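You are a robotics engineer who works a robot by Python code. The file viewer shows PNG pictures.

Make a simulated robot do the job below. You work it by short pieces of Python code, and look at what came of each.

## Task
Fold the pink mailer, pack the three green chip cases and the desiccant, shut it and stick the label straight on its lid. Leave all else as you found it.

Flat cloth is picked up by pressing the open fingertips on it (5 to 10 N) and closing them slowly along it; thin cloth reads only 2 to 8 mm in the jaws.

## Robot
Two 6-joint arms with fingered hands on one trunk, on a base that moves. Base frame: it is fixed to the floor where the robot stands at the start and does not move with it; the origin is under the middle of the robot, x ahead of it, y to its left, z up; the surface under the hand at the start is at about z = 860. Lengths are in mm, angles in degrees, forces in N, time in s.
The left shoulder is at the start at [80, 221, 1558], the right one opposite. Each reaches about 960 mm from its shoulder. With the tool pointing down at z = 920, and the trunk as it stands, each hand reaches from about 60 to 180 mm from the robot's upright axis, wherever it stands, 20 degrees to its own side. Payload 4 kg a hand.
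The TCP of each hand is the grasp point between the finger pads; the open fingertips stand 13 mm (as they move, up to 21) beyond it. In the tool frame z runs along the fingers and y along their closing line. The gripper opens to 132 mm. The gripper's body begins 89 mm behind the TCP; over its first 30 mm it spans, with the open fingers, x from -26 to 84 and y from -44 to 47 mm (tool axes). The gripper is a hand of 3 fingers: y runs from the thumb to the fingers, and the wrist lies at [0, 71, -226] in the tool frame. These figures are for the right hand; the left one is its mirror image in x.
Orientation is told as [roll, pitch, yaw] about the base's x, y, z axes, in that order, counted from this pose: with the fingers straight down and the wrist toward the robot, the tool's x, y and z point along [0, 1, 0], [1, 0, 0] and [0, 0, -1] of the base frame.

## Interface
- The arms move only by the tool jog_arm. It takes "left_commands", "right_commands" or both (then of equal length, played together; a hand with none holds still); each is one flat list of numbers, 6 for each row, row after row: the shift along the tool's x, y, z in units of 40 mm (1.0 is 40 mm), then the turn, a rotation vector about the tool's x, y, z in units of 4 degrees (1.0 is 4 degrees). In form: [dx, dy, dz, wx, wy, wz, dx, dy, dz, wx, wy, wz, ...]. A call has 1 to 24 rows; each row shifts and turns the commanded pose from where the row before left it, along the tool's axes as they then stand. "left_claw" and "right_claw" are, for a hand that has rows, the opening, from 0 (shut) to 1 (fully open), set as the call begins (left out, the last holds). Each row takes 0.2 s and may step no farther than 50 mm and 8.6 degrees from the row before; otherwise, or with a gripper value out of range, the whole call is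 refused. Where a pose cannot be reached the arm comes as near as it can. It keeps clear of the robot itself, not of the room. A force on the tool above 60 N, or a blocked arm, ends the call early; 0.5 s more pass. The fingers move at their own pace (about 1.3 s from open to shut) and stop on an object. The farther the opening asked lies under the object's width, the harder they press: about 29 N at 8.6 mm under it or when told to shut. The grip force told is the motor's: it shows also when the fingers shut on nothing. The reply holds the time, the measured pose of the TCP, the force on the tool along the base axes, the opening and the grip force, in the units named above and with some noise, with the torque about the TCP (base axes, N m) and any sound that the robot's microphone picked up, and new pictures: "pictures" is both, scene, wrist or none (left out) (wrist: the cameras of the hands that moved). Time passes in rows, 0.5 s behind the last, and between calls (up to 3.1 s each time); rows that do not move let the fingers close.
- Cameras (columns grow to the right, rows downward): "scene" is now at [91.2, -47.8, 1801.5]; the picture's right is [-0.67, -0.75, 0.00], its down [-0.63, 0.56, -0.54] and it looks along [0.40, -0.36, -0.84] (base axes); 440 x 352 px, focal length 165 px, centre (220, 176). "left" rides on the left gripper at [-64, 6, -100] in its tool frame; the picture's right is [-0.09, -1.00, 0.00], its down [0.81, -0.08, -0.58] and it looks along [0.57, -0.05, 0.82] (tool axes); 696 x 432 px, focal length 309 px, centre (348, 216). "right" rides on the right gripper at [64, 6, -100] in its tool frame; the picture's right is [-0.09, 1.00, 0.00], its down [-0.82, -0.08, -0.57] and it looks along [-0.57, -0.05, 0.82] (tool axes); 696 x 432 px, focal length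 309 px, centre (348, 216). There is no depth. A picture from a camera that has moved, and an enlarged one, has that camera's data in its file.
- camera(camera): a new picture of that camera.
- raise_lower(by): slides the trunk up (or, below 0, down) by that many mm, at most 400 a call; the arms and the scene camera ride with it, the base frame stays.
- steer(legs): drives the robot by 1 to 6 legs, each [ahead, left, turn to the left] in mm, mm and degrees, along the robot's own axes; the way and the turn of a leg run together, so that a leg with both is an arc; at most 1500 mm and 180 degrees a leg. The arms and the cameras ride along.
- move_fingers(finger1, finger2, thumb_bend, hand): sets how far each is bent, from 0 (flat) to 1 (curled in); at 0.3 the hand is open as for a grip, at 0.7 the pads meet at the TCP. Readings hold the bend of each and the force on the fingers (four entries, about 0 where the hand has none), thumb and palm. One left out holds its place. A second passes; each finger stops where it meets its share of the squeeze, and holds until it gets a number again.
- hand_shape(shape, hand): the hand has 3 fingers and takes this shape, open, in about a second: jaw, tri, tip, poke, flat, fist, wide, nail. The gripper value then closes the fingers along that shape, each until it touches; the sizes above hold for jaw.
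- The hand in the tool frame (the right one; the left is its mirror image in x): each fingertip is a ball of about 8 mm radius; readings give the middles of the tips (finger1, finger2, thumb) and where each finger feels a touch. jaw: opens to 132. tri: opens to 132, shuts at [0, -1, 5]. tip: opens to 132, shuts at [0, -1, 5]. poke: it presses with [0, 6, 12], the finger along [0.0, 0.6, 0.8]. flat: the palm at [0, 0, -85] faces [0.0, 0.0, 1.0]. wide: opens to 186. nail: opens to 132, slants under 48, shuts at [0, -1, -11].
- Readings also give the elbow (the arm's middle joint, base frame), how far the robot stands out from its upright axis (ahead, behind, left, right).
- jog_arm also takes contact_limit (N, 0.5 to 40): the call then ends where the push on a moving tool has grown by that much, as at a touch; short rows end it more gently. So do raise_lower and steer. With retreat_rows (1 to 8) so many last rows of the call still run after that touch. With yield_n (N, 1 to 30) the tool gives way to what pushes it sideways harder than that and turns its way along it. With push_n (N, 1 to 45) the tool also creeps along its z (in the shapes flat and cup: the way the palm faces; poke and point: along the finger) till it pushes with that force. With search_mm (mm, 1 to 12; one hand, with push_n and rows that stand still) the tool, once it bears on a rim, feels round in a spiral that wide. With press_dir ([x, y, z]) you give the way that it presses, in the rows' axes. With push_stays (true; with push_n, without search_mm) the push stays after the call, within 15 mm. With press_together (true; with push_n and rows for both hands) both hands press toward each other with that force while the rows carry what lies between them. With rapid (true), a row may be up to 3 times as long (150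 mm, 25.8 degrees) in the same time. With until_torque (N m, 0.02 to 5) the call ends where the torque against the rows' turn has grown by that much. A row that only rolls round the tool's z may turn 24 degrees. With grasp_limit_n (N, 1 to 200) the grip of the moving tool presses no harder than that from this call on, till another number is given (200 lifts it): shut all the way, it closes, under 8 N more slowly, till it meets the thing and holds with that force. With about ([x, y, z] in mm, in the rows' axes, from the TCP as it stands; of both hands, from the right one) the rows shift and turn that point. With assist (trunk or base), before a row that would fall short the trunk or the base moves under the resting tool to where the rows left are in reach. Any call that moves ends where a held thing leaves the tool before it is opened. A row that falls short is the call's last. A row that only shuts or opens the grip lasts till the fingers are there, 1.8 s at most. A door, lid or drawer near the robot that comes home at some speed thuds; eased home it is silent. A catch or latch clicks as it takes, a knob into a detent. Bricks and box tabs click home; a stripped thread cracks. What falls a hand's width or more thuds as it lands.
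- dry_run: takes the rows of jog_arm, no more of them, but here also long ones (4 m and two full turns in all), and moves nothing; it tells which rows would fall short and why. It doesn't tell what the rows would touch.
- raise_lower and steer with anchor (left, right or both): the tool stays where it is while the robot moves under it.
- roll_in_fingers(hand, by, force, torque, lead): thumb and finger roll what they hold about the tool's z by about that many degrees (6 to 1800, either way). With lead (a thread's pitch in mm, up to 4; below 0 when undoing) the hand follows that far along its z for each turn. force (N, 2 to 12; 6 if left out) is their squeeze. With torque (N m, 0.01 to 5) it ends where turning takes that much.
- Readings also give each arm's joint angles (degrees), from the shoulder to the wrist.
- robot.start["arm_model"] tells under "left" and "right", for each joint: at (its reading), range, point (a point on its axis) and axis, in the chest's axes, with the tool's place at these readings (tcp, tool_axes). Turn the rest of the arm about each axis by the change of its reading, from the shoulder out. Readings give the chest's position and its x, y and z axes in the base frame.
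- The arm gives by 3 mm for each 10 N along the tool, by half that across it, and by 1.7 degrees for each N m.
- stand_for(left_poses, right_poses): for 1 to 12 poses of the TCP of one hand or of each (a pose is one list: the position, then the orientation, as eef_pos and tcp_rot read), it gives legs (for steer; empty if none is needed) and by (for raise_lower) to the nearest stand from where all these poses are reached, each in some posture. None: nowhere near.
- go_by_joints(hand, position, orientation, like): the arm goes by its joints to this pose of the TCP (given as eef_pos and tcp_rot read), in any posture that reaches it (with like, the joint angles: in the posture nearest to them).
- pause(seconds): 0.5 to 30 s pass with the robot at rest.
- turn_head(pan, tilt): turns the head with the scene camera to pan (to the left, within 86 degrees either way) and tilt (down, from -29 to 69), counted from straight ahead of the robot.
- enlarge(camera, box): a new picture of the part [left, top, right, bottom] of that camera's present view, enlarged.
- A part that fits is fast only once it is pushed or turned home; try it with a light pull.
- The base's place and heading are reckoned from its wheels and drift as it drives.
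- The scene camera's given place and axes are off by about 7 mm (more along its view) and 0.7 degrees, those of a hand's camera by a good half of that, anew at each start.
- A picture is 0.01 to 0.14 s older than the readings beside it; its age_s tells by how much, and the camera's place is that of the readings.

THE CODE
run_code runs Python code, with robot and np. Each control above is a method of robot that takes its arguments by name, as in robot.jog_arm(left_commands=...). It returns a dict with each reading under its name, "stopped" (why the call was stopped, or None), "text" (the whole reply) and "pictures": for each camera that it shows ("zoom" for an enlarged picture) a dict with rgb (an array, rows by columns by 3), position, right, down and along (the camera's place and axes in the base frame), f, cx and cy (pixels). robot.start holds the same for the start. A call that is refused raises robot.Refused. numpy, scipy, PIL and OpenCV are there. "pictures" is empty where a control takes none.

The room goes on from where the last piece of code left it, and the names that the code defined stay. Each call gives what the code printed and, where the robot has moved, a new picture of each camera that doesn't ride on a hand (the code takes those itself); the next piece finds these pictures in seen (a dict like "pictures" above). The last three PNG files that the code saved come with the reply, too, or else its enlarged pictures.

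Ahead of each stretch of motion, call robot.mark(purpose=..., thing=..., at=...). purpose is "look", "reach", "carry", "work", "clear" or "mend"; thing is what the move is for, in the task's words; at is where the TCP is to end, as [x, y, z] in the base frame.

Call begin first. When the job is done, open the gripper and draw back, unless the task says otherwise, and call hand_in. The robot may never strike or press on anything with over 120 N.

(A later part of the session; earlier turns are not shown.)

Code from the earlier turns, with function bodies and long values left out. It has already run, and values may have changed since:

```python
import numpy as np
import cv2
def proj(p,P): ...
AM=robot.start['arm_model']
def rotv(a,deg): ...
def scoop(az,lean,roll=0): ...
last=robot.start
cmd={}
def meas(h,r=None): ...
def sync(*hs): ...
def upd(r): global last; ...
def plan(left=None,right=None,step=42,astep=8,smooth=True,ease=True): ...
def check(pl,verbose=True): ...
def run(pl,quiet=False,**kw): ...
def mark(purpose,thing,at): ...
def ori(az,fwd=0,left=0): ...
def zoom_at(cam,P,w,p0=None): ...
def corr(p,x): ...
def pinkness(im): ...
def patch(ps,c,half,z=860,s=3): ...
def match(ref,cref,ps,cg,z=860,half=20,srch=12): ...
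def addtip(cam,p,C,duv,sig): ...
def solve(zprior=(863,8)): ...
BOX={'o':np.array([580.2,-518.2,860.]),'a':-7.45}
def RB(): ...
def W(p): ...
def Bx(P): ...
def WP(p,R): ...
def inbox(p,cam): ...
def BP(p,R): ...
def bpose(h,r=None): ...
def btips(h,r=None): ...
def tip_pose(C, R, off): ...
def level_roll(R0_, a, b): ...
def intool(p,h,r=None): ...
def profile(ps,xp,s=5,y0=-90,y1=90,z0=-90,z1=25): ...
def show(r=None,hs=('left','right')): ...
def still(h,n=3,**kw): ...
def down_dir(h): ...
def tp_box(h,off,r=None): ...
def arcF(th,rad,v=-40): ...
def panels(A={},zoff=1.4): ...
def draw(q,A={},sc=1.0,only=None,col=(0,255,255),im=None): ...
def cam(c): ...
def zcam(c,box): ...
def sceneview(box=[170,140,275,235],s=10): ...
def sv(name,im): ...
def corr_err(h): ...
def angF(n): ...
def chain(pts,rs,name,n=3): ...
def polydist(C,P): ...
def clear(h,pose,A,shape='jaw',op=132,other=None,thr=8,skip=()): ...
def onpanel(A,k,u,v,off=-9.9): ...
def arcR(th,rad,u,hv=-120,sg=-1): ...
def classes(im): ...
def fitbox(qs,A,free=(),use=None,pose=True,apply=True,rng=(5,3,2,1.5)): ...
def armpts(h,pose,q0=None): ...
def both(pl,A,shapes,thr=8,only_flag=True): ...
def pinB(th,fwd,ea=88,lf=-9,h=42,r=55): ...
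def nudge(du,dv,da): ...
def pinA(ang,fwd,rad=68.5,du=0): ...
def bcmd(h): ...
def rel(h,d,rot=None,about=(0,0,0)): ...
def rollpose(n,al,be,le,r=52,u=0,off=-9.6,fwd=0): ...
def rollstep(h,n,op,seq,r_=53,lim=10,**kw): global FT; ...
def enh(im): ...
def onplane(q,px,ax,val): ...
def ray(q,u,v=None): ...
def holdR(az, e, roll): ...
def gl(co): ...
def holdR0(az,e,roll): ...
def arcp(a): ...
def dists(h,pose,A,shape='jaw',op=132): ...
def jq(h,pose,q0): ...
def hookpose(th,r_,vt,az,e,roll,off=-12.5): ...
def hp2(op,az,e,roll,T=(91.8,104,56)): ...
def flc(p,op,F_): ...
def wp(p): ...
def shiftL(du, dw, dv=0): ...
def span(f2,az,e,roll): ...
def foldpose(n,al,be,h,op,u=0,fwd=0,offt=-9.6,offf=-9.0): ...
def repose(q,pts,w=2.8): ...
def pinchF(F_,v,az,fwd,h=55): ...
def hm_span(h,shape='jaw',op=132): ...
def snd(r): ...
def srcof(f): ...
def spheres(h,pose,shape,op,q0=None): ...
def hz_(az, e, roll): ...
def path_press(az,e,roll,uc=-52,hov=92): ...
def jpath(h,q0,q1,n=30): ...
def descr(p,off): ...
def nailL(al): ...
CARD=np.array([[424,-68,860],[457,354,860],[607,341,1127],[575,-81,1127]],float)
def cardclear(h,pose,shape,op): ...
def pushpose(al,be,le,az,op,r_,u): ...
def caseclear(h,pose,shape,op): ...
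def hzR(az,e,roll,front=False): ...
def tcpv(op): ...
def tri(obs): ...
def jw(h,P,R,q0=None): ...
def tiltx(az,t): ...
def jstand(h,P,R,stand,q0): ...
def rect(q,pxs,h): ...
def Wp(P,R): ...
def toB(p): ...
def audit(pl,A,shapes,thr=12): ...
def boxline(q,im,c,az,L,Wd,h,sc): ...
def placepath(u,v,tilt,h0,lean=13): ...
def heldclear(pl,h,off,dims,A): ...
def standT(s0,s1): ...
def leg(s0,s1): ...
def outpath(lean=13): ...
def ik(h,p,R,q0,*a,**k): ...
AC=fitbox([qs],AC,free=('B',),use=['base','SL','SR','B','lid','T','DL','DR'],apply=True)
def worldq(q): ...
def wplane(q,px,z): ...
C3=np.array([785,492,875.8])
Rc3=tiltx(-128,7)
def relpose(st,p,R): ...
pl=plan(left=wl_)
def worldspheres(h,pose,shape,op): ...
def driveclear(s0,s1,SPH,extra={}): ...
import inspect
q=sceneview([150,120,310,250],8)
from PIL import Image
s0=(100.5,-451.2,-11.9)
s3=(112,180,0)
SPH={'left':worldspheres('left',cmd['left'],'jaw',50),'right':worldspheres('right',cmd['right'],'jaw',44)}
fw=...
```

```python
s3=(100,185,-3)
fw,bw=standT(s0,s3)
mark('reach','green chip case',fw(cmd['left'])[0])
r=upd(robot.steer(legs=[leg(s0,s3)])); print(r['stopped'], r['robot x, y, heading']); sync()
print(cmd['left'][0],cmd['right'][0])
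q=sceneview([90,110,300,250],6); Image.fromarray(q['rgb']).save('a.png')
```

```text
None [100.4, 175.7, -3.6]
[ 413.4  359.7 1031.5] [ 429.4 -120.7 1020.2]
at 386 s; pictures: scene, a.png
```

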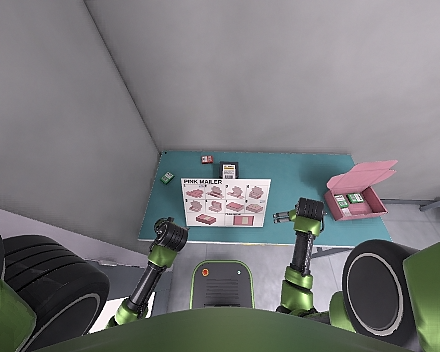

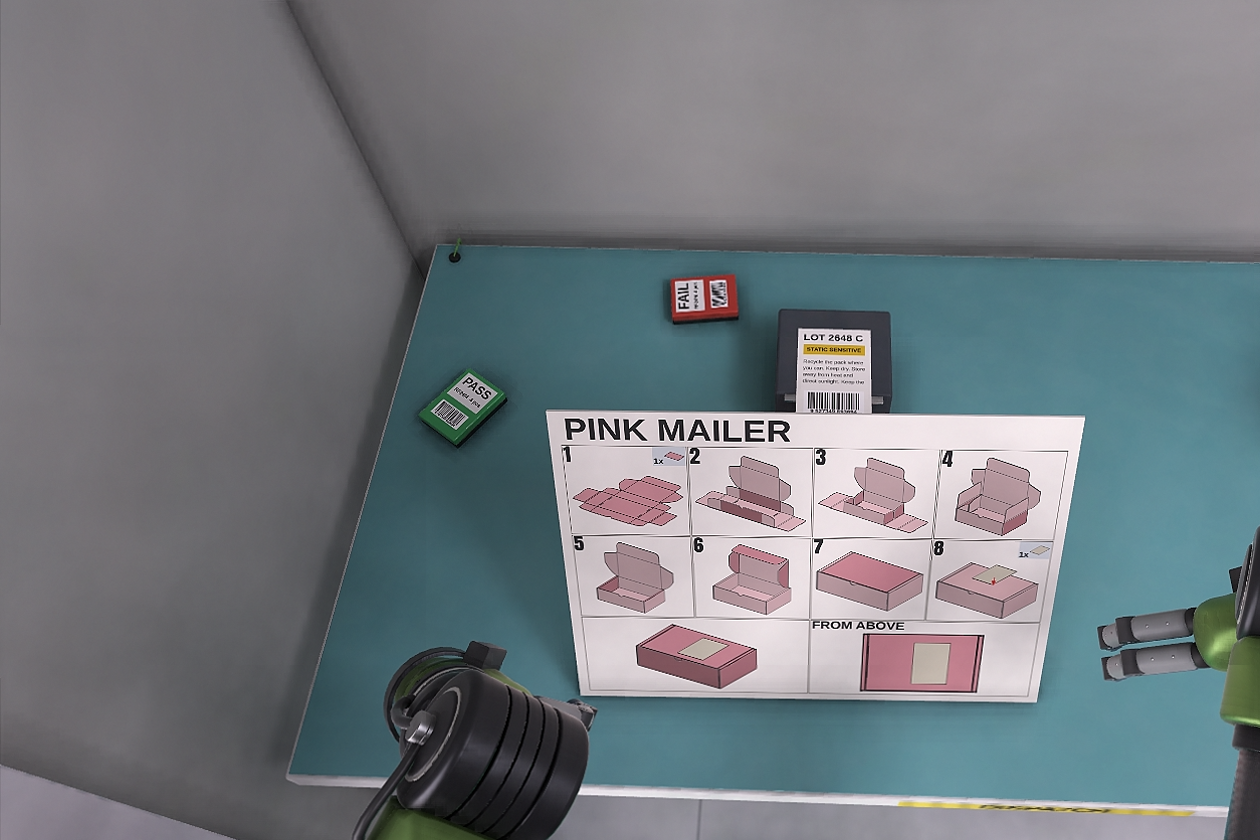

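```python
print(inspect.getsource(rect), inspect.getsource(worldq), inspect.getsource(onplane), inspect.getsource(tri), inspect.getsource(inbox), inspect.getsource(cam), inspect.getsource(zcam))
im=q['rgb'].copy()
uv,_=proj(q,Bx(CARD)); cv2.polylines(im,[np.round(uv).astype(np.int32)],True,(255,0,0),1,cv2.LINE_AA)
boxline(q,im,C3,-128+90,74,55,17,1)
Image.fromarray(im).save('a.png')
QS3=q
q2=sceneview([150,160,190,195],24); im=q2['rgb'].copy(); boxline(q2,im,C3,-38,74,55,17,1); Image.fromarray(im).save('b.png')
q3=sceneview([210,152,250,187],28); Image.fromarray(q3['rgb']).save('c.png'); QLAB3=worldq(q3)
```

```text
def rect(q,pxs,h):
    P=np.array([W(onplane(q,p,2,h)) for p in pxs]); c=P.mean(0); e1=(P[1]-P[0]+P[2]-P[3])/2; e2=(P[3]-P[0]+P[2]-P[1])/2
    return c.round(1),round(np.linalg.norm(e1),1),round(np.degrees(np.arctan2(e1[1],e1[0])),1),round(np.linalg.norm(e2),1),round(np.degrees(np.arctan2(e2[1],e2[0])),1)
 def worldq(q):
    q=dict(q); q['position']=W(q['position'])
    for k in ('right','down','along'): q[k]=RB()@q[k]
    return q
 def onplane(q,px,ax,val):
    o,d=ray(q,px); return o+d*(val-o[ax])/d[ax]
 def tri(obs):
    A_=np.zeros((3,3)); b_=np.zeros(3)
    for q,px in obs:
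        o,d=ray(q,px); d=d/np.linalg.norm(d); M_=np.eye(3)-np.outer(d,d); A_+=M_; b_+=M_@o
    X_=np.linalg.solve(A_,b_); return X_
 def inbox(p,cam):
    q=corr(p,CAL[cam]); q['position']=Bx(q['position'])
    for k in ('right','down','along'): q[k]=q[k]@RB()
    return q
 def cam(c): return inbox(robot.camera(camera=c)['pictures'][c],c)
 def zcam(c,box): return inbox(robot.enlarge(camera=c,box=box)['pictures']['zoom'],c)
at 386 s; pictures: a.png, b.png, c.png
```

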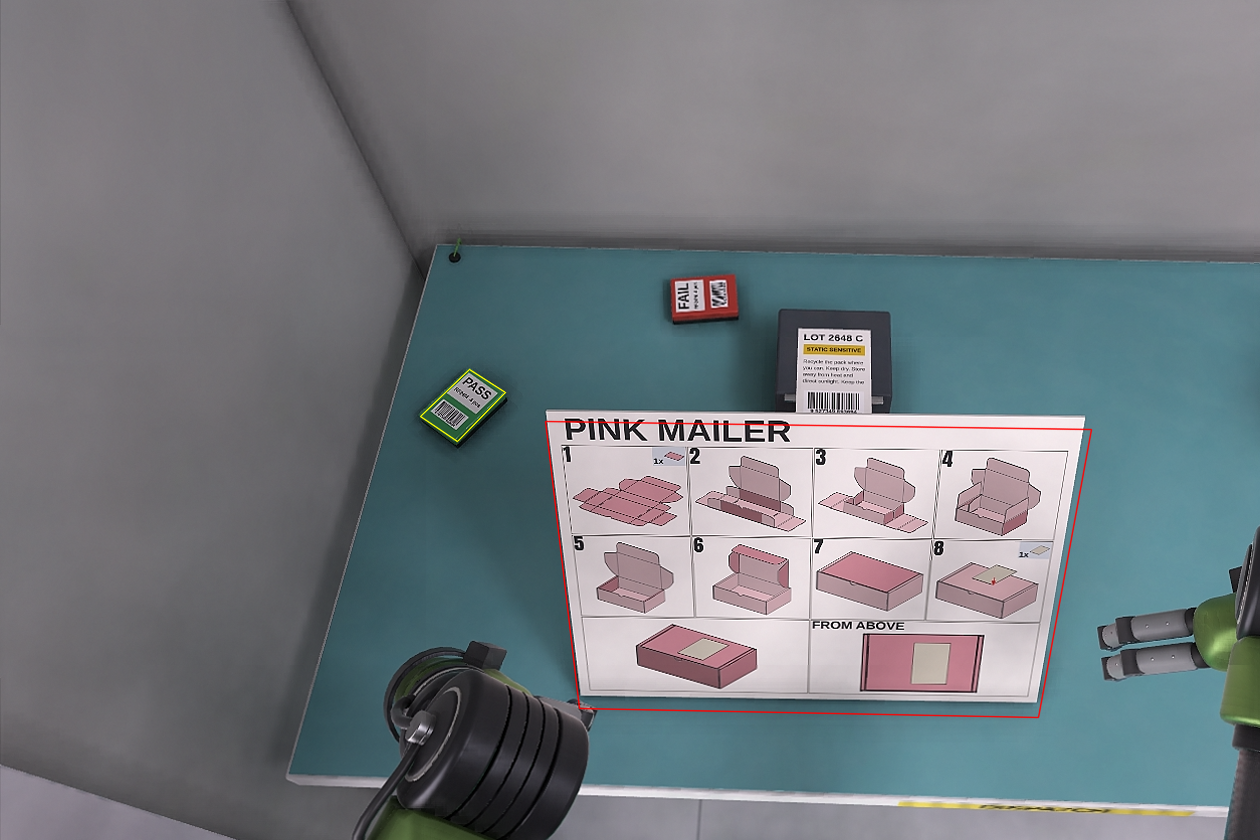

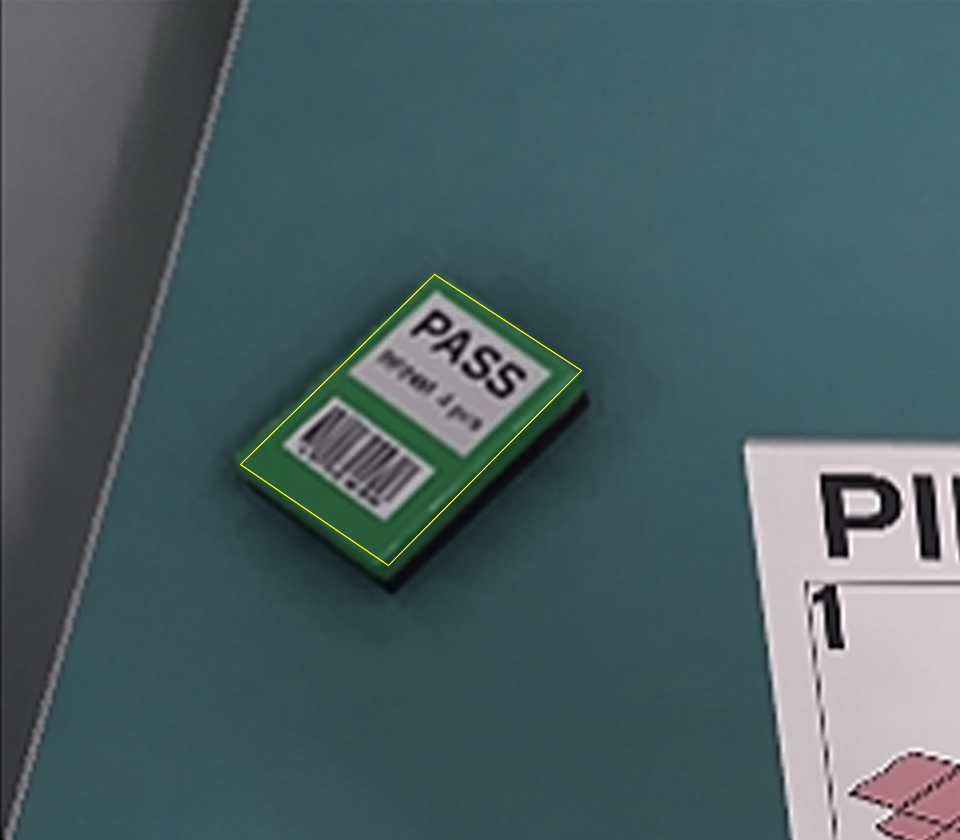

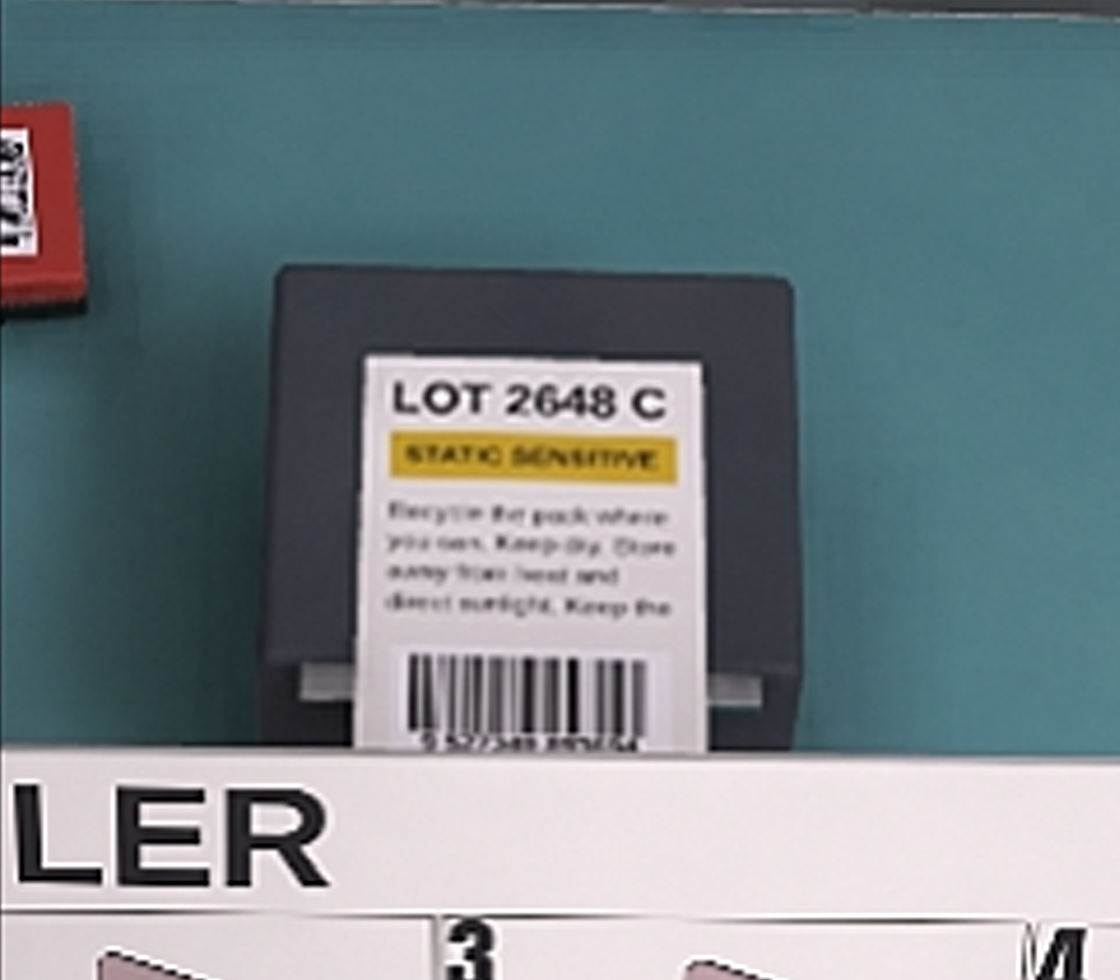

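```python
print(rect(q2,[(238,469),(387,574),(584,378),(435,279)],16.5))
PARK3=cmd['left']
C3=np.array([784.,492.5,875.8])
R0=cmd['left'][1]
wp=[(np.array([500,450,1030.]),rotv([0,0,1],-3)@ori(-122,8,0)),(np.array([680,492,985.]),ori(-128,10,0)),(C3+[-6,3,45],Rc3)]
pl=plan(left=wp,step=46)
check(pl)
print([cardclear('left',toB(p),'jaw',80) for p in pl['left']])
print([round(max((worldspheres('left',p,'jaw',80)[1][:,1]+worldspheres('left',p,'jaw',80)[2]))) for p in pl['left']])
```

```text
(array([783.2, 491.9, 876.5]), np.float64(56.1), np.float64(-128.5), np.float64(74.6), np.float64(-38.5))
left 11 margins [12, 15, 19, 24, 31, 39, 45, 46, 48, 50, 52] end q [  10.63   25.43    0.     55.07  -30.35  -50.4  -119.3 ]
[('thtip', 108), ('f2tip', 89), ('f2tip', 76), ('f2tip', 68), ('f2', 73), ('f2', 84), ('arm', 73), ('arm', 65), ('arm', 63), ('arm', 64), ('arm', 63)]
[525, 486, 500, 516, 529, 539, 546, 550, 555, 558, 559]
at 386 s; pictures: none, as the robot has not moved
```

```python
C3=np.array([783.3,492.,875.8])
wp[-1]=(C3+[-6,3,45],Rc3)
pl=plan(left=wp,step=46)
mark('reach','green chip case',C3)
r=run(pl,left_claw=78/132)
ql=cam('left'); im=cv2.resize(ql['rgb'],None,fx=2,fy=2,interpolation=cv2.INTER_CUBIC); boxline(ql,im,C3,-38.5,74,55,16.5,2); Image.fromarray(im).save('a.png'); QLh=worldq(ql)
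print(meas('left')[0])
```

```text
t 389.3 ["left joints allow a turn about the tool's z of: [30.0, -60.0]"]
left box [ 294.53 1084.36   62.6 ] err [ 2.45 -1.11  1.8 ] aerr 0.1 F [-0.57  0.73 -0.5 ] w 78.3 ff [0.0, 0.0, 0.1, 0.0, 0.0, 0.0] touch None
   tips [[255.5, 1055.3, 56.4], [272.9, 1041.0, 58.1], [324.7, 1119.9, 58.1]]
[779.8 494.  922.6]
at 389 s; pictures: scene, a.png
```

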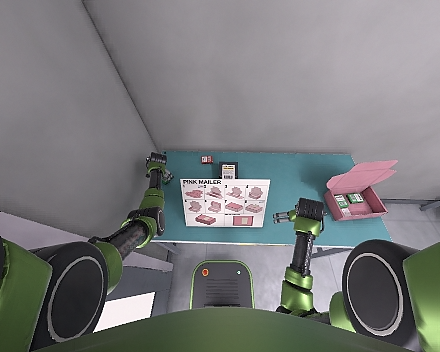

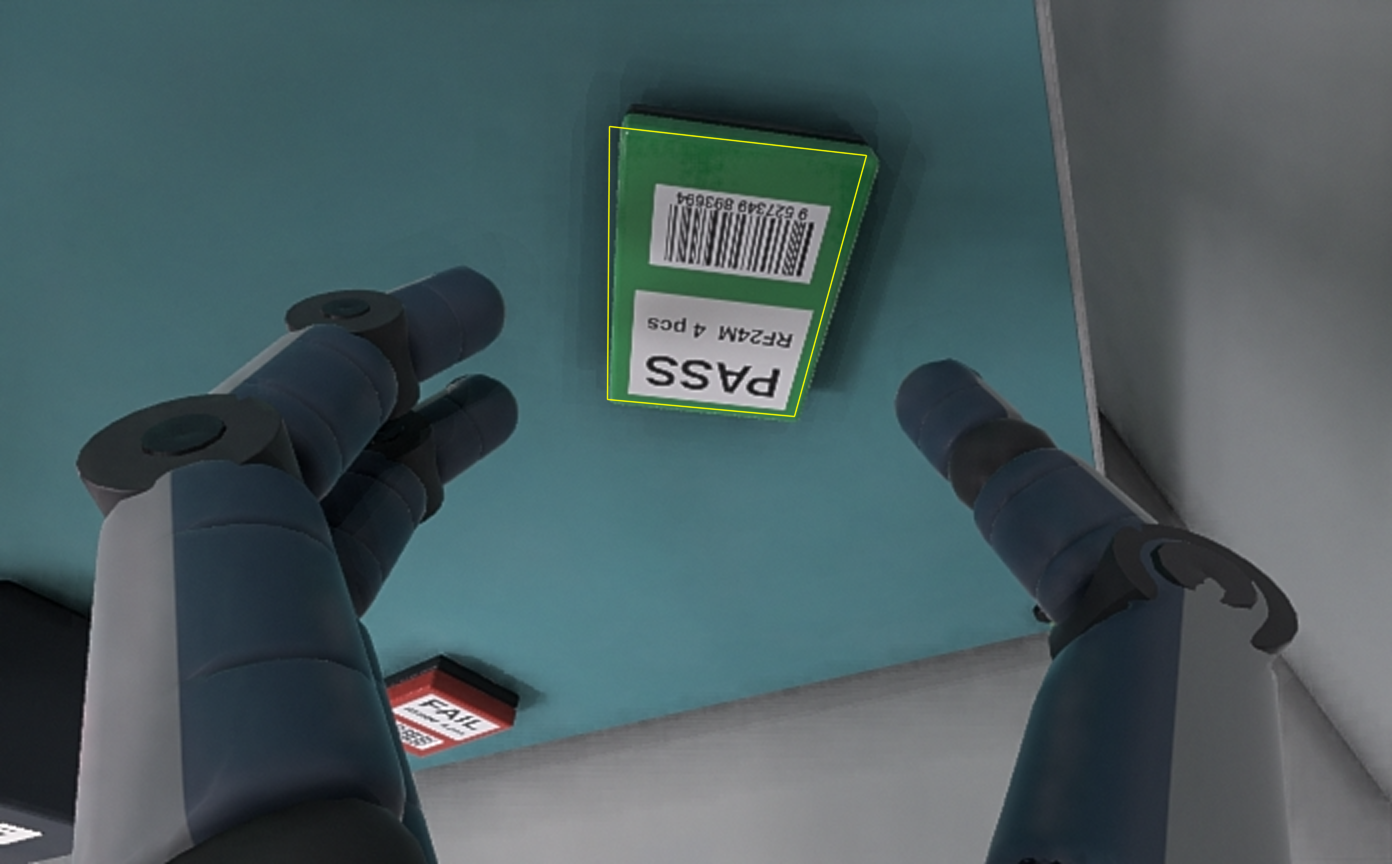

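```python
rc=rect(ql,[(623/2,113/2),(881/2,147/2),(801/2,421/2),(613/2,405/2)],16.5); print(rc)
tg=np.r_[rc[0][:2],875.8]
err=meas('left')[0]-cmd['left'][0]
tg2=tg-err*np.array([.7,.7,.7])
pl=plan(left=[(tg2+[0,0,18],Rc3),(tg2,Rc3)],step=20)
r=run(pl); print(meas('left')[0],tg)
ql=cam('left'); im=cv2.resize(ql['rgb'],None,fx=2,fy=2,interpolation=cv2.INTER_CUBIC); boxline(ql,im,tg,-38.5,74,55,16.5,2); Image.fromarray(im).save('a.png')
```

```text
(array([784.6, 494.1, 876.5]), np.float64(55.2), np.float64(51.1), np.float64(78.3), np.float64(-39.0))
t 390.6 ["left joints allow a turn about the tool's z of: [30.0, -30.0]"]
left box [ 298.4  1083.69   16.6 ] err [ 0.79 -1.34  2.06] aerr 0.1 F [0.4  0.08 1.5 ] w 78.2 ff [1.7, 0.0, 0.0, 0.0, 0.0, 0.0] touch [[-15.9, 49.3, 13.4], None, None]
   tips [[259.4, 1054.6, 10.4], [276.8, 1040.4, 12.1], [328.6, 1119.2, 12.1]]
[783.7 493.5 876.6] [784.6 494.1 875.8]
at 391 s; pictures: scene, a.png
```

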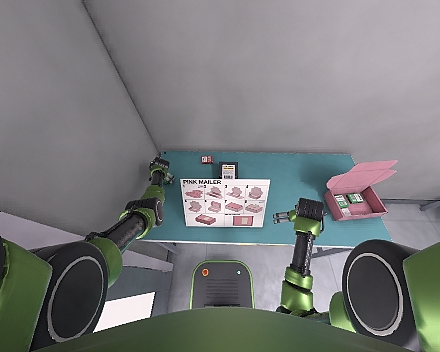

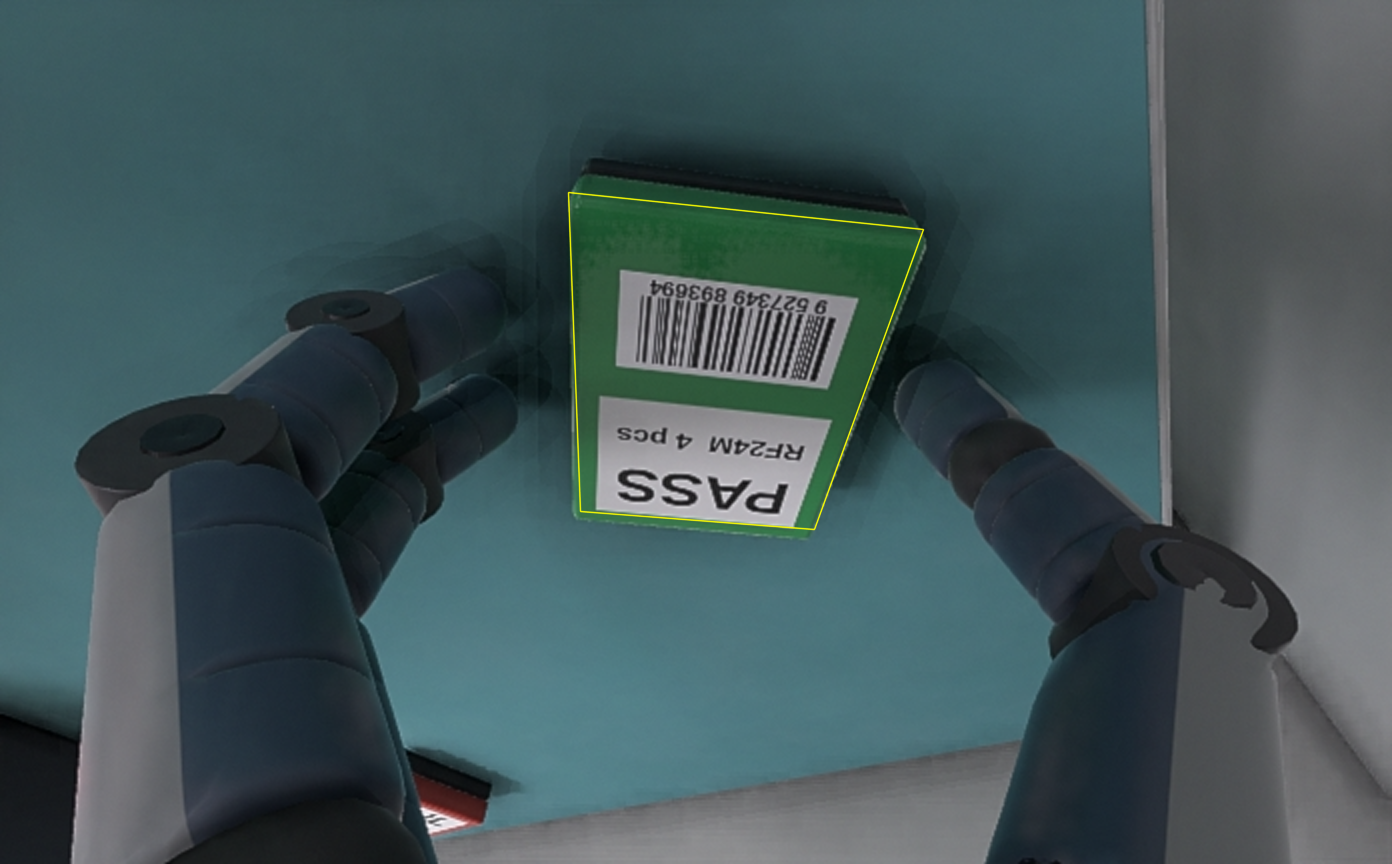

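```python
P,R=cmd['left']; pl={'left':[(P+[0,0,2.2],R)]*4}
r=run(pl,left_claw=0,grasp_limit_n=14)
ql=cam('left'); im=cv2.resize(ql['rgb'],None,fx=2,fy=2,interpolation=cv2.INTER_CUBIC); boxline(ql,im,tg,-38.5,74,55,16.5,2); Image.fromarray(im).save('a.png'); print(meas('left')[0])
```

```text
t 392.0 ["left joints allow a turn about the tool's z of: [30.0, -30.0]"]
left box [ 297.56 1082.82   17.7 ] err [-0.05 -2.2   0.96] aerr 0.4 F [-0.22 -0.18  0.77] w 52.6 ff [1.8, 0.5, 0.0, 0.1, 1.1, 0.0] touch [[-13.8, 30.4, 11.0], [11.9, 28.4, 6.4], [-0.3, -28.4, 5.2]]
   tips [[267.2, 1064.3, 10.5], [284.5, 1047.9, 13.0], [320.7, 1110.4, 12.3]]
[782.9 492.6 877.7]
at 392 s; pictures: scene, a.png
```

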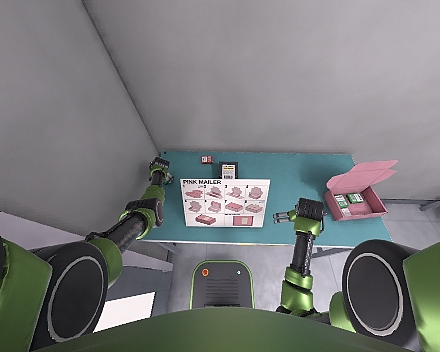

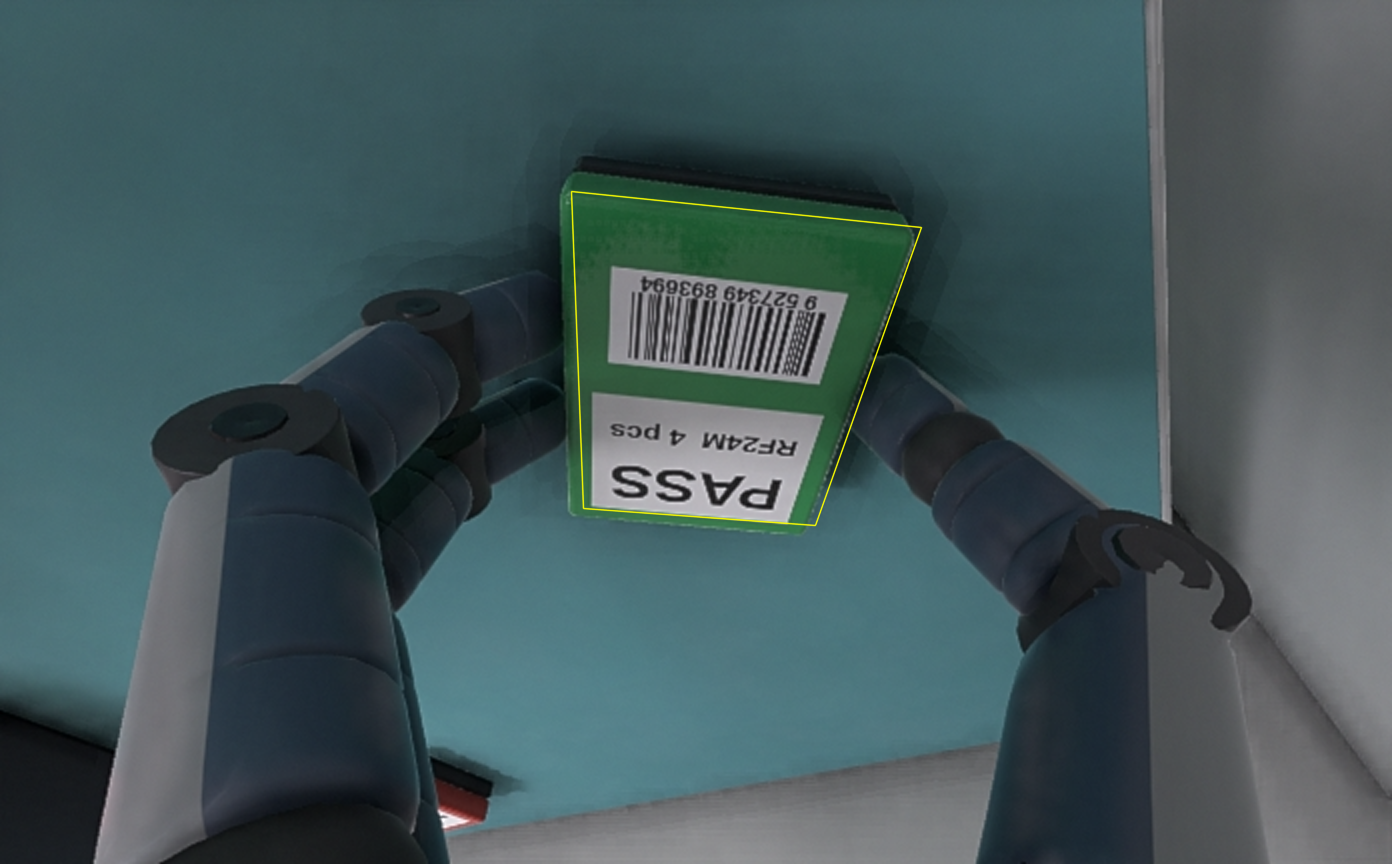

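```python
sA=tuple(last['robot x, y, heading']); s4=(20,-600,2.5)
P,R=cmd['left']
Rpk=rotv([0,0,1],sA[2]-s4[2])@rotv([1,0,0],-5)@tiltx(-100,17)
wp=[(P+[-4,0,40],R),(np.array([680,492,985.]),ori(-124,10,0)),(np.array([500,450,1030.]),ori(-115,12,0)),(np.array([415,345,1030.]),Rpk)]
pl=plan(left=wp,step=44)
check(pl)
def casepts(p): 
    g=np.array([[a,b,c] for a in (-1,0,1) for b in (-1,0,1) for c in (-1,1)])*[38,28,9]+[0,0,8]; return p[0]+g@p[1].T
print([cardclear('left',toB(p),'jaw',55) for p in pl['left']]); print([int(polydist(casepts(p),CARD).min()) for p in pl['left']])
n_,C_,r_=worldspheres('left',pl['left'][-1],'jaw',55); cp=casepts(pl['left'][-1])
SPH={'left':(list(n_)+['case']*len(cp),np.r_[C_,cp],np.r_[r_,np.zeros(len(cp))]),'right':worldspheres('right',cmd['right'],'jaw',44)}
print(driveclear(sA,s4,SPH),leg(sA,s4))
print(AM['left'] if False else [ (j['range']) for j in robot.start['arm_model']['left']['joints']] if 'joints' in robot.start['arm_model']['left'] else robot.start['arm_model']['left'].keys())
```

```text
left 13 margins [46, 51, 50, 49, 47, 39, 31, 25, 20, 16, 13, 12, 12] end q [-23.78 -34.96   0.   134.53 -37.68 -90.74 -75.23]
[('arm', 59), ('arm', 62), ('arm', 61), ('arm', 63), ('arm', 71), ('f2', 88), ('f2', 76), ('f2', 72), ('f2tip', 73), ('f2tip', 77), ('f2tip', 90), ('thtip', 101), ('thtip', 102)]
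[269, 243, 211, 182, 153, 124, 96, 76, 63, 58, 67, 73, 76]
{('left', 'card'): (76, 'case', np.float64(0.0)), ('right', 'card'): (62, 'f2tip', np.float64(0.0))} [-72.3, -776.4, 6.2]
dict_keys(['at', 'range', 'point', 'axis', 'slides', 'tcp', 'tool_axes'])
at 392 s; pictures: none, as the robot has not moved
```

```python
mark('carry','green chip case',W([-30,-45,18.5]))
r=run({'left':[cmd['left']]+pl['left']})
ql=cam('left'); Image.fromarray(ql['rgb']).save('a.png')
```

```text
t 395.5 ["left joints allow a turn about the tool's z of: [60.0, -40.0]"]
left box [-78.28 948.37 169.6 ] err [-1.75 -3.33 -0.4 ] aerr 0.5 F [0.  0.1 0.3] w 51.5 ff [6.5, 6.7, 0.0, 0.0, 13.2, 0.0] touch [[-10.8, 28.7, 5.0], [11.9, 29.5, 5.6], [0.5, -26.8, 3.7]]
   tips [[-99.0, 918.6, 163.4], [-77.4, 912.1, 171.0], [-66.8, 980.0, 163.1]]
at 395 s; pictures: scene, a.png
```

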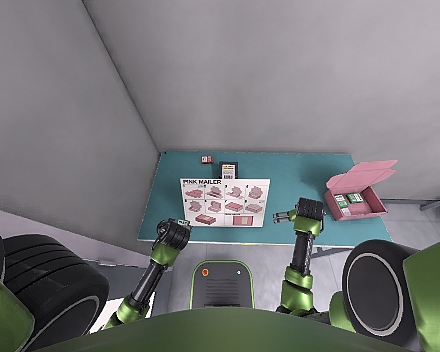

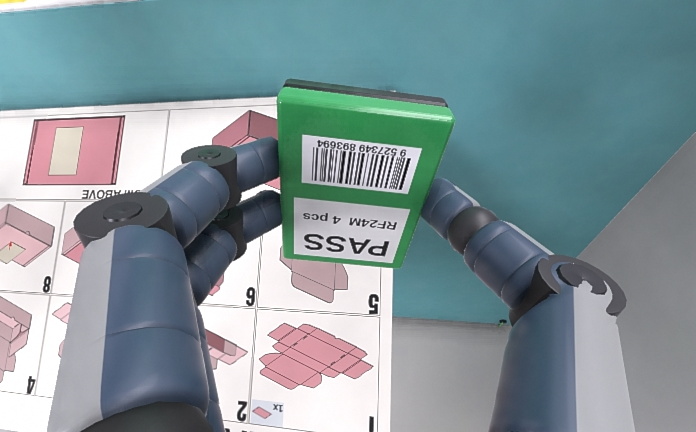

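```python
z=zcam('left',[10,100,150,200]); Image.fromarray(z['rgb']).save('b.png'); QCARDL=worldq(z); print(z['rgb'].shape)
z2=sceneview([228,210,262,230],36); Image.fromarray(z2['rgb']).save('c.png'); QCARDS=worldq(z2)
r=upd(robot.steer(legs=[leg(sA,s4)])); print(r['stopped'], r['robot x, y, heading'], r['left_grip_width']); sync()
print(cmd['left'][0],cmd['right'][0])
q=sceneview([160,130,290,240],8); Image.fromarray(q['rgb']).save('a.png')
```

```text
(432, 696, 3)
None [18.1, -623.7, 1.7] 51.5
[ 313.6 -427.3 1028.8] [ 372.8 -890.7 1019.5]
at 400 s; pictures: scene, b.png, c.png, a.png
```

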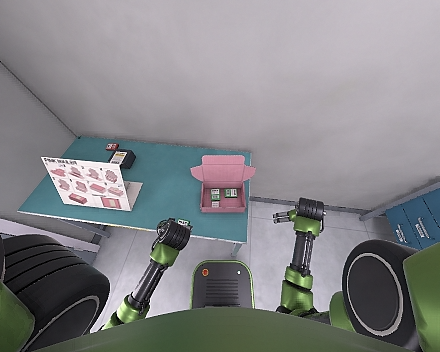

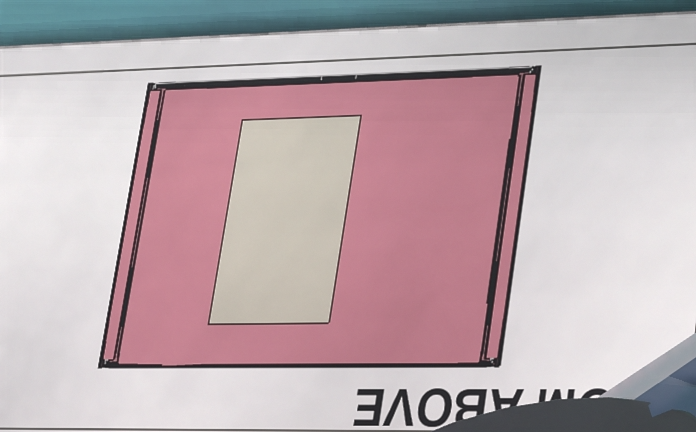

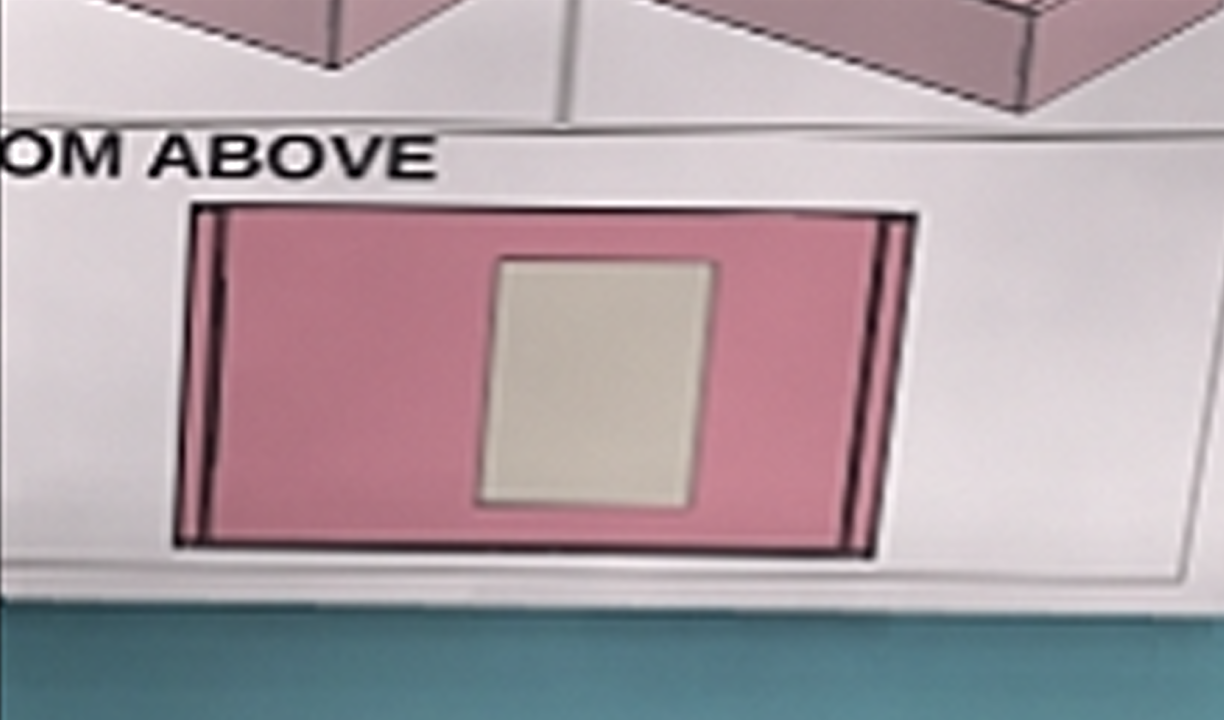

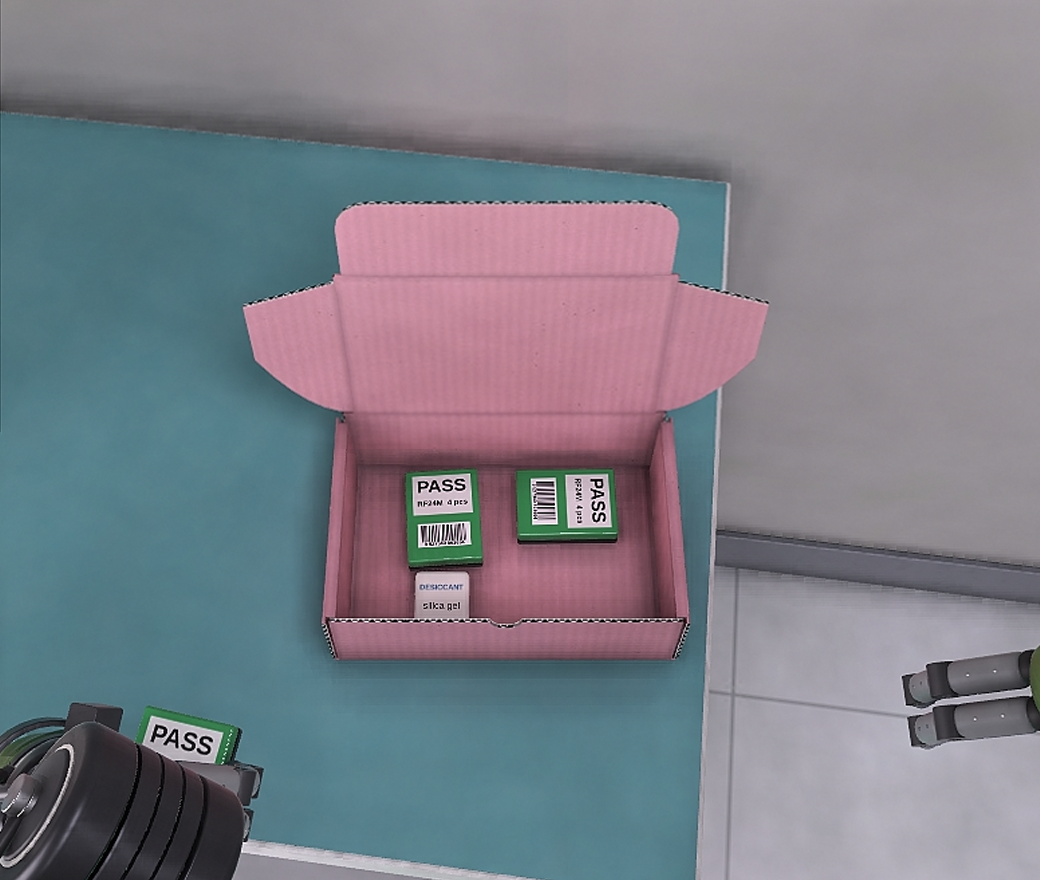

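```python
AC=fitbox([q],AC,free=('B',),use=['base','SL','SR','B','lid','T','DL','DR'],rng=(14,9,5,3,2,1.5))
q=sceneview([160,130,290,240],8)
AC=fitbox([q],AC,free=('B',),use=['base','SL','SR','B','lid','T','DL','DR'])
q=sceneview([180,145,270,225],12)
print(BOX)
im=draw(q,AC,1); 
Image.fromarray(np.asarray(im)).save('a.png')
# card drawing: outer corners (front-right, front-left, back-left, back-right) in the upside-down picture
src=np.float32([[149,83],[541,66],[500,367],[99,368]]); dst=np.float32([[-81,-125.5],[-81,125.5],[81,125.5],[81,-125.5]])
H=cv2.getPerspectiveTransform(src,dst); L=cv2.perspectiveTransform(np.float32([[[242,120],[361,115],[329,323],[208.5,324]]]),H)[0]; print(L,L.mean(0))
q3=sceneview([100,138,145,178],24); Image.fromarray(q3['rgb']).save('b.png'); QLAB4=worldq(q3)
```

```text
fit n [269] rms 0.99 pose [ -3.18 -10.33  -0.82] {'B': 84.4}
fit n [269] rms 0.99 pose [-0.01  0.01 -0.  ] {'B': 84.4}
{'o': array([ 530.98, -612.81,  860.  ]), 'a': np.float64(1.7279273506837816)}
[[-57.26 -58.93]
 [-57.56  17.7 ]
 [ 57.1   17.67]
 [ 57.08 -58.77]] [ -0.16 -20.58]
at 400 s; pictures: a.png, b.png
```

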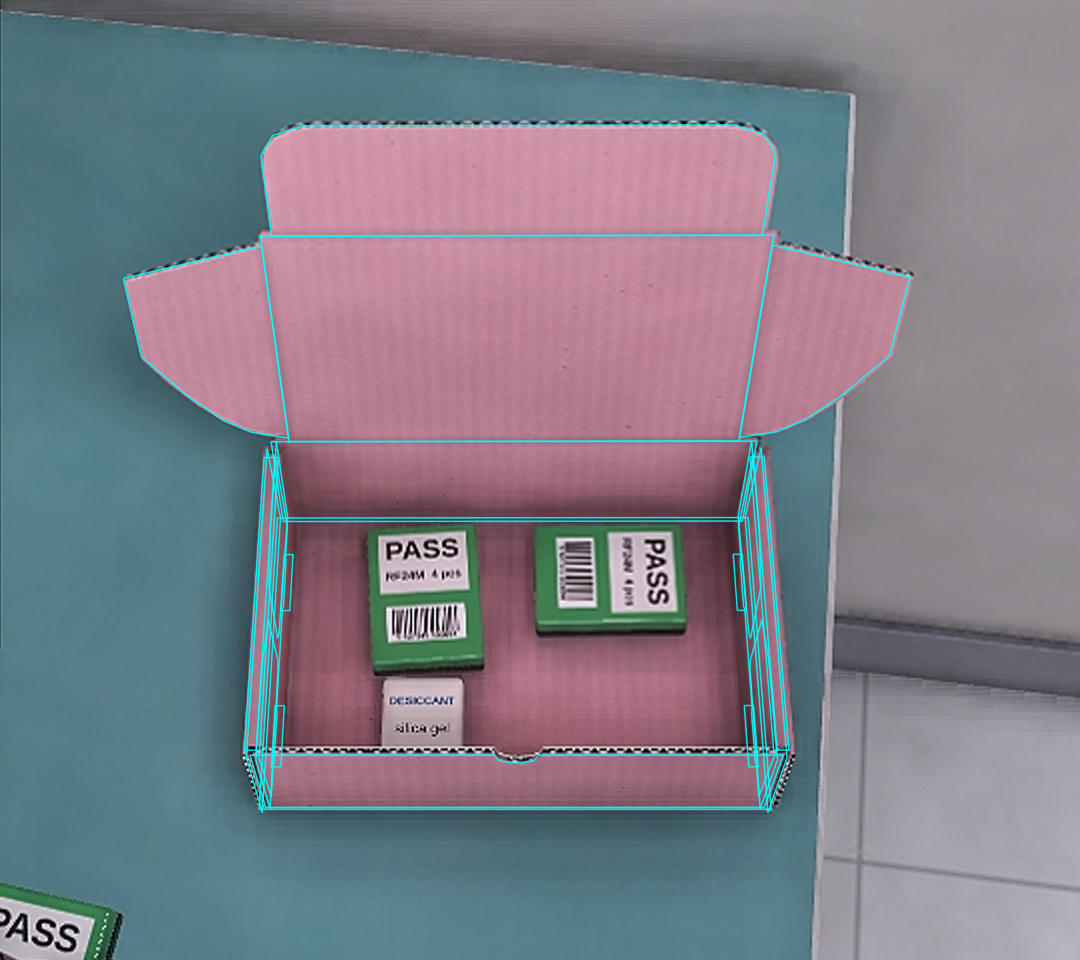

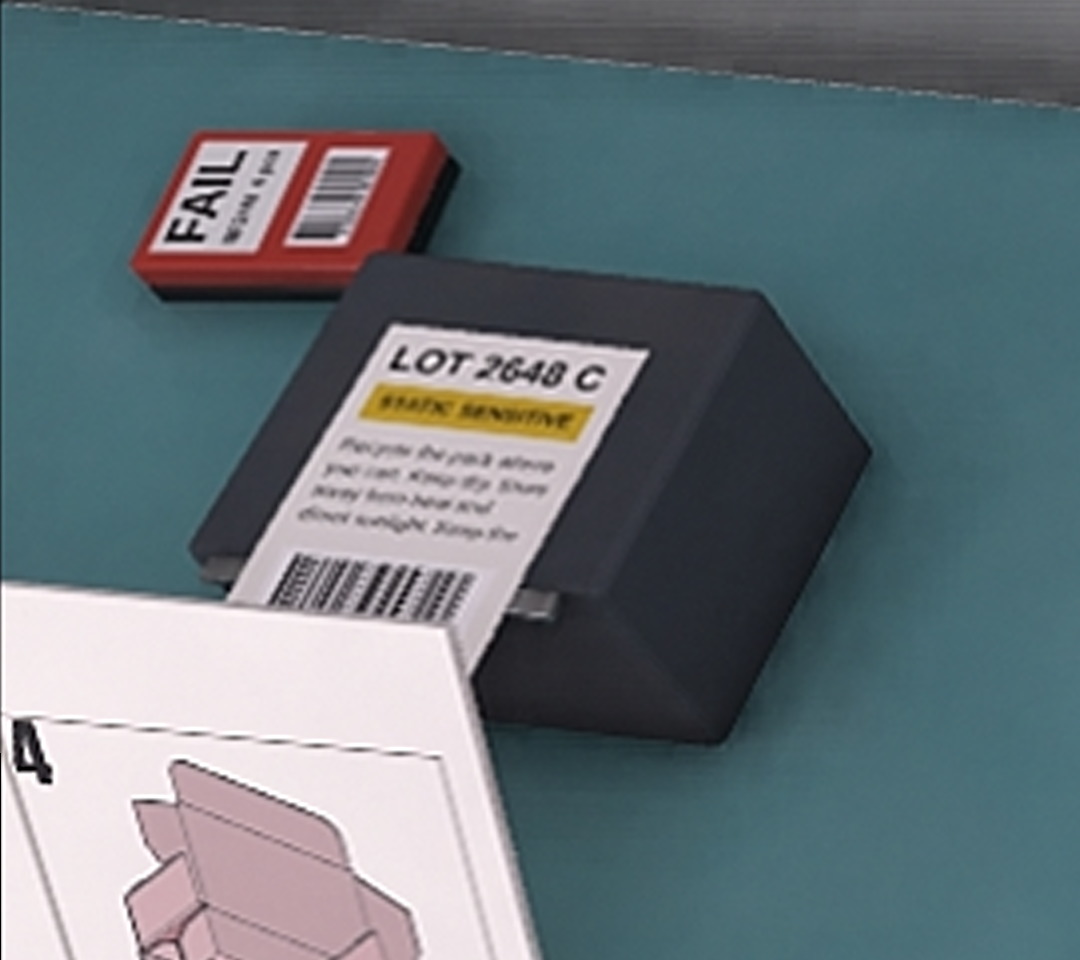

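```python
for nm_,px in (('case2 front',[(535,620),(686,619)]),('case2 back',[(536,524),(683,523)]),('case1',[(371,657),(484,652)]),('des',[(383,679),(463,679)])):
    print(nm_,[onplane(q,p,2,19.5 if 'case' in nm_ else 10).round(1) for p in px])
azb=-90+BOX['a']
wp=placepath(-31,-45,7,20.5)
wp=[Wp(W([-140,90,150]),rotv([1,0,0],-8)@tiltx(azb-5,16))]+wp
pl=plan(left=wp,step=38)
check(pl); audit(pl,AC,{'left':('jaw',55),'right':('jaw',44)})
print(heldclear(pl,'left',np.array([0,0,9.]),(77,55,17),AC))
print([toB(p)[0].round() for p in pl['left']])
```

```text
case2 front [array([ 12.9, -10.6,  19.5]), array([ 13.4, -86.4,  19.5])]
case2 back [array([ 67.1, -11.8,  19.5]), array([ 67.6, -87.7,  19.5])]
case1 [array([-7.1, 71.1, 19.5]), array([-4.5, 15. , 19.5])]
des [array([-14.8,  65.4,  10. ]), array([-14.8,  25.5,  10. ])]
left 12 margins [14, 14, 10, 8, 7, 6, 7, 7, 7, 9, 13, 15] end q [-41.88  23.92   0.    51.79 -33.11 -99.42 -44.  ]
left card ('th', 357)
[125, 103, 83, 68, 54, 40, 26, 12, 5, 10, 10, 10]
[array([-202.,  176.,  167.]), array([-183.,  147.,  162.]), array([-163.,  119.,  157.]), array([-142.,   92.,  150.]), array([-118.,   67.,  144.]), array([-93.,  45., 136.]), array([-68.,  21., 127.]), array([-50.,  -6., 115.]), array([-40., -36., 101.]), array([-32., -45.,  70.]), array([-31., -45.,  42.]), array([-31., -45.,  28.])]
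at 400 s; pictures: none, as the robot has not moved
```

```python
u0,v0=-32,-45
wp=[Wp(W([-140,90,150]),rotv([1,0,0],-10)@tiltx(azb-5,16)),Wp(W([-60,5,125]),rotv([1,0,0],-14)@tiltx(azb,13)),Wp(W([u0-2,v0+3,100]),rotv([1,0,0],-9)@tiltx(azb,10)),Wp(W([u0,v0,62]),rotv([1,0,0],-2)@tiltx(azb,7))]
pl=plan(left=wp,step=38)
check(pl); audit(pl,AC,{'left':('jaw',55),'right':('jaw',44)})
print(heldclear(pl,'left',np.array([0,0,9.]),(77,55,17),AC))
pl1={'left':pl['left'][:-2]}; 
print([toB(p)[0].round() for p in pl['left']])
mark('carry','green chip case',W([u0,v0,20.5]))
pl=plan(left=wp[:3],step=38)
r=run(pl)
ql=cam('left'); Image.fromarray(draw(ql,AC,2,only=['F','B','IR','IL','base'])).save('a.png')
q=sceneview([180,145,270,225],12); Image.fromarray(q['rgb']).save('b.png')
```

```text
left 11 margins [14, 15, 11, 9, 8, 7, 7, 7, 8, 9, 10] end q [ -41.27   20.56    0.     63.19  -32.64 -104.62  -48.49]
left card ('th', 356)
[124, 102, 82, 66, 53, 40, 27, 14, 11, 10, 10]
[array([-201.,  175.,  166.]), array([-182.,  146.,  162.]), array([-162.,  118.,  156.]), array([-140.,   90.,  150.]), array([-116.,   64.,  144.]), array([-91.,  40., 137.]), array([-67.,  15., 129.]), array([-49., -14., 119.]), array([-35., -41., 102.]), array([-32., -45.,  76.]), array([-32., -45.,  62.])]
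t 402.5 ["left joints allow a turn about the tool's z of: [120.0, -20.0]"]
left box [-34.2  -43.38 102.  ] err [-0.2  -1.38  2.  ] aerr 0.1 F [ 0.32  0.69 -0.8 ] w 51.5 ff [6.1, 7.2, 0.0, 0.1, 13.3, 0.1] touch [[-11.2, 28.3, 4.8], [11.5, 28.9, 4.6], [-0.5, -27.2, 3.7]]
   tips [[-45.6, -78.3, 100.1], [-22.1, -77.5, 104.3], [-33.9, -10.4, 92.8]]
at 403 s; pictures: scene, a.png, b.png
```

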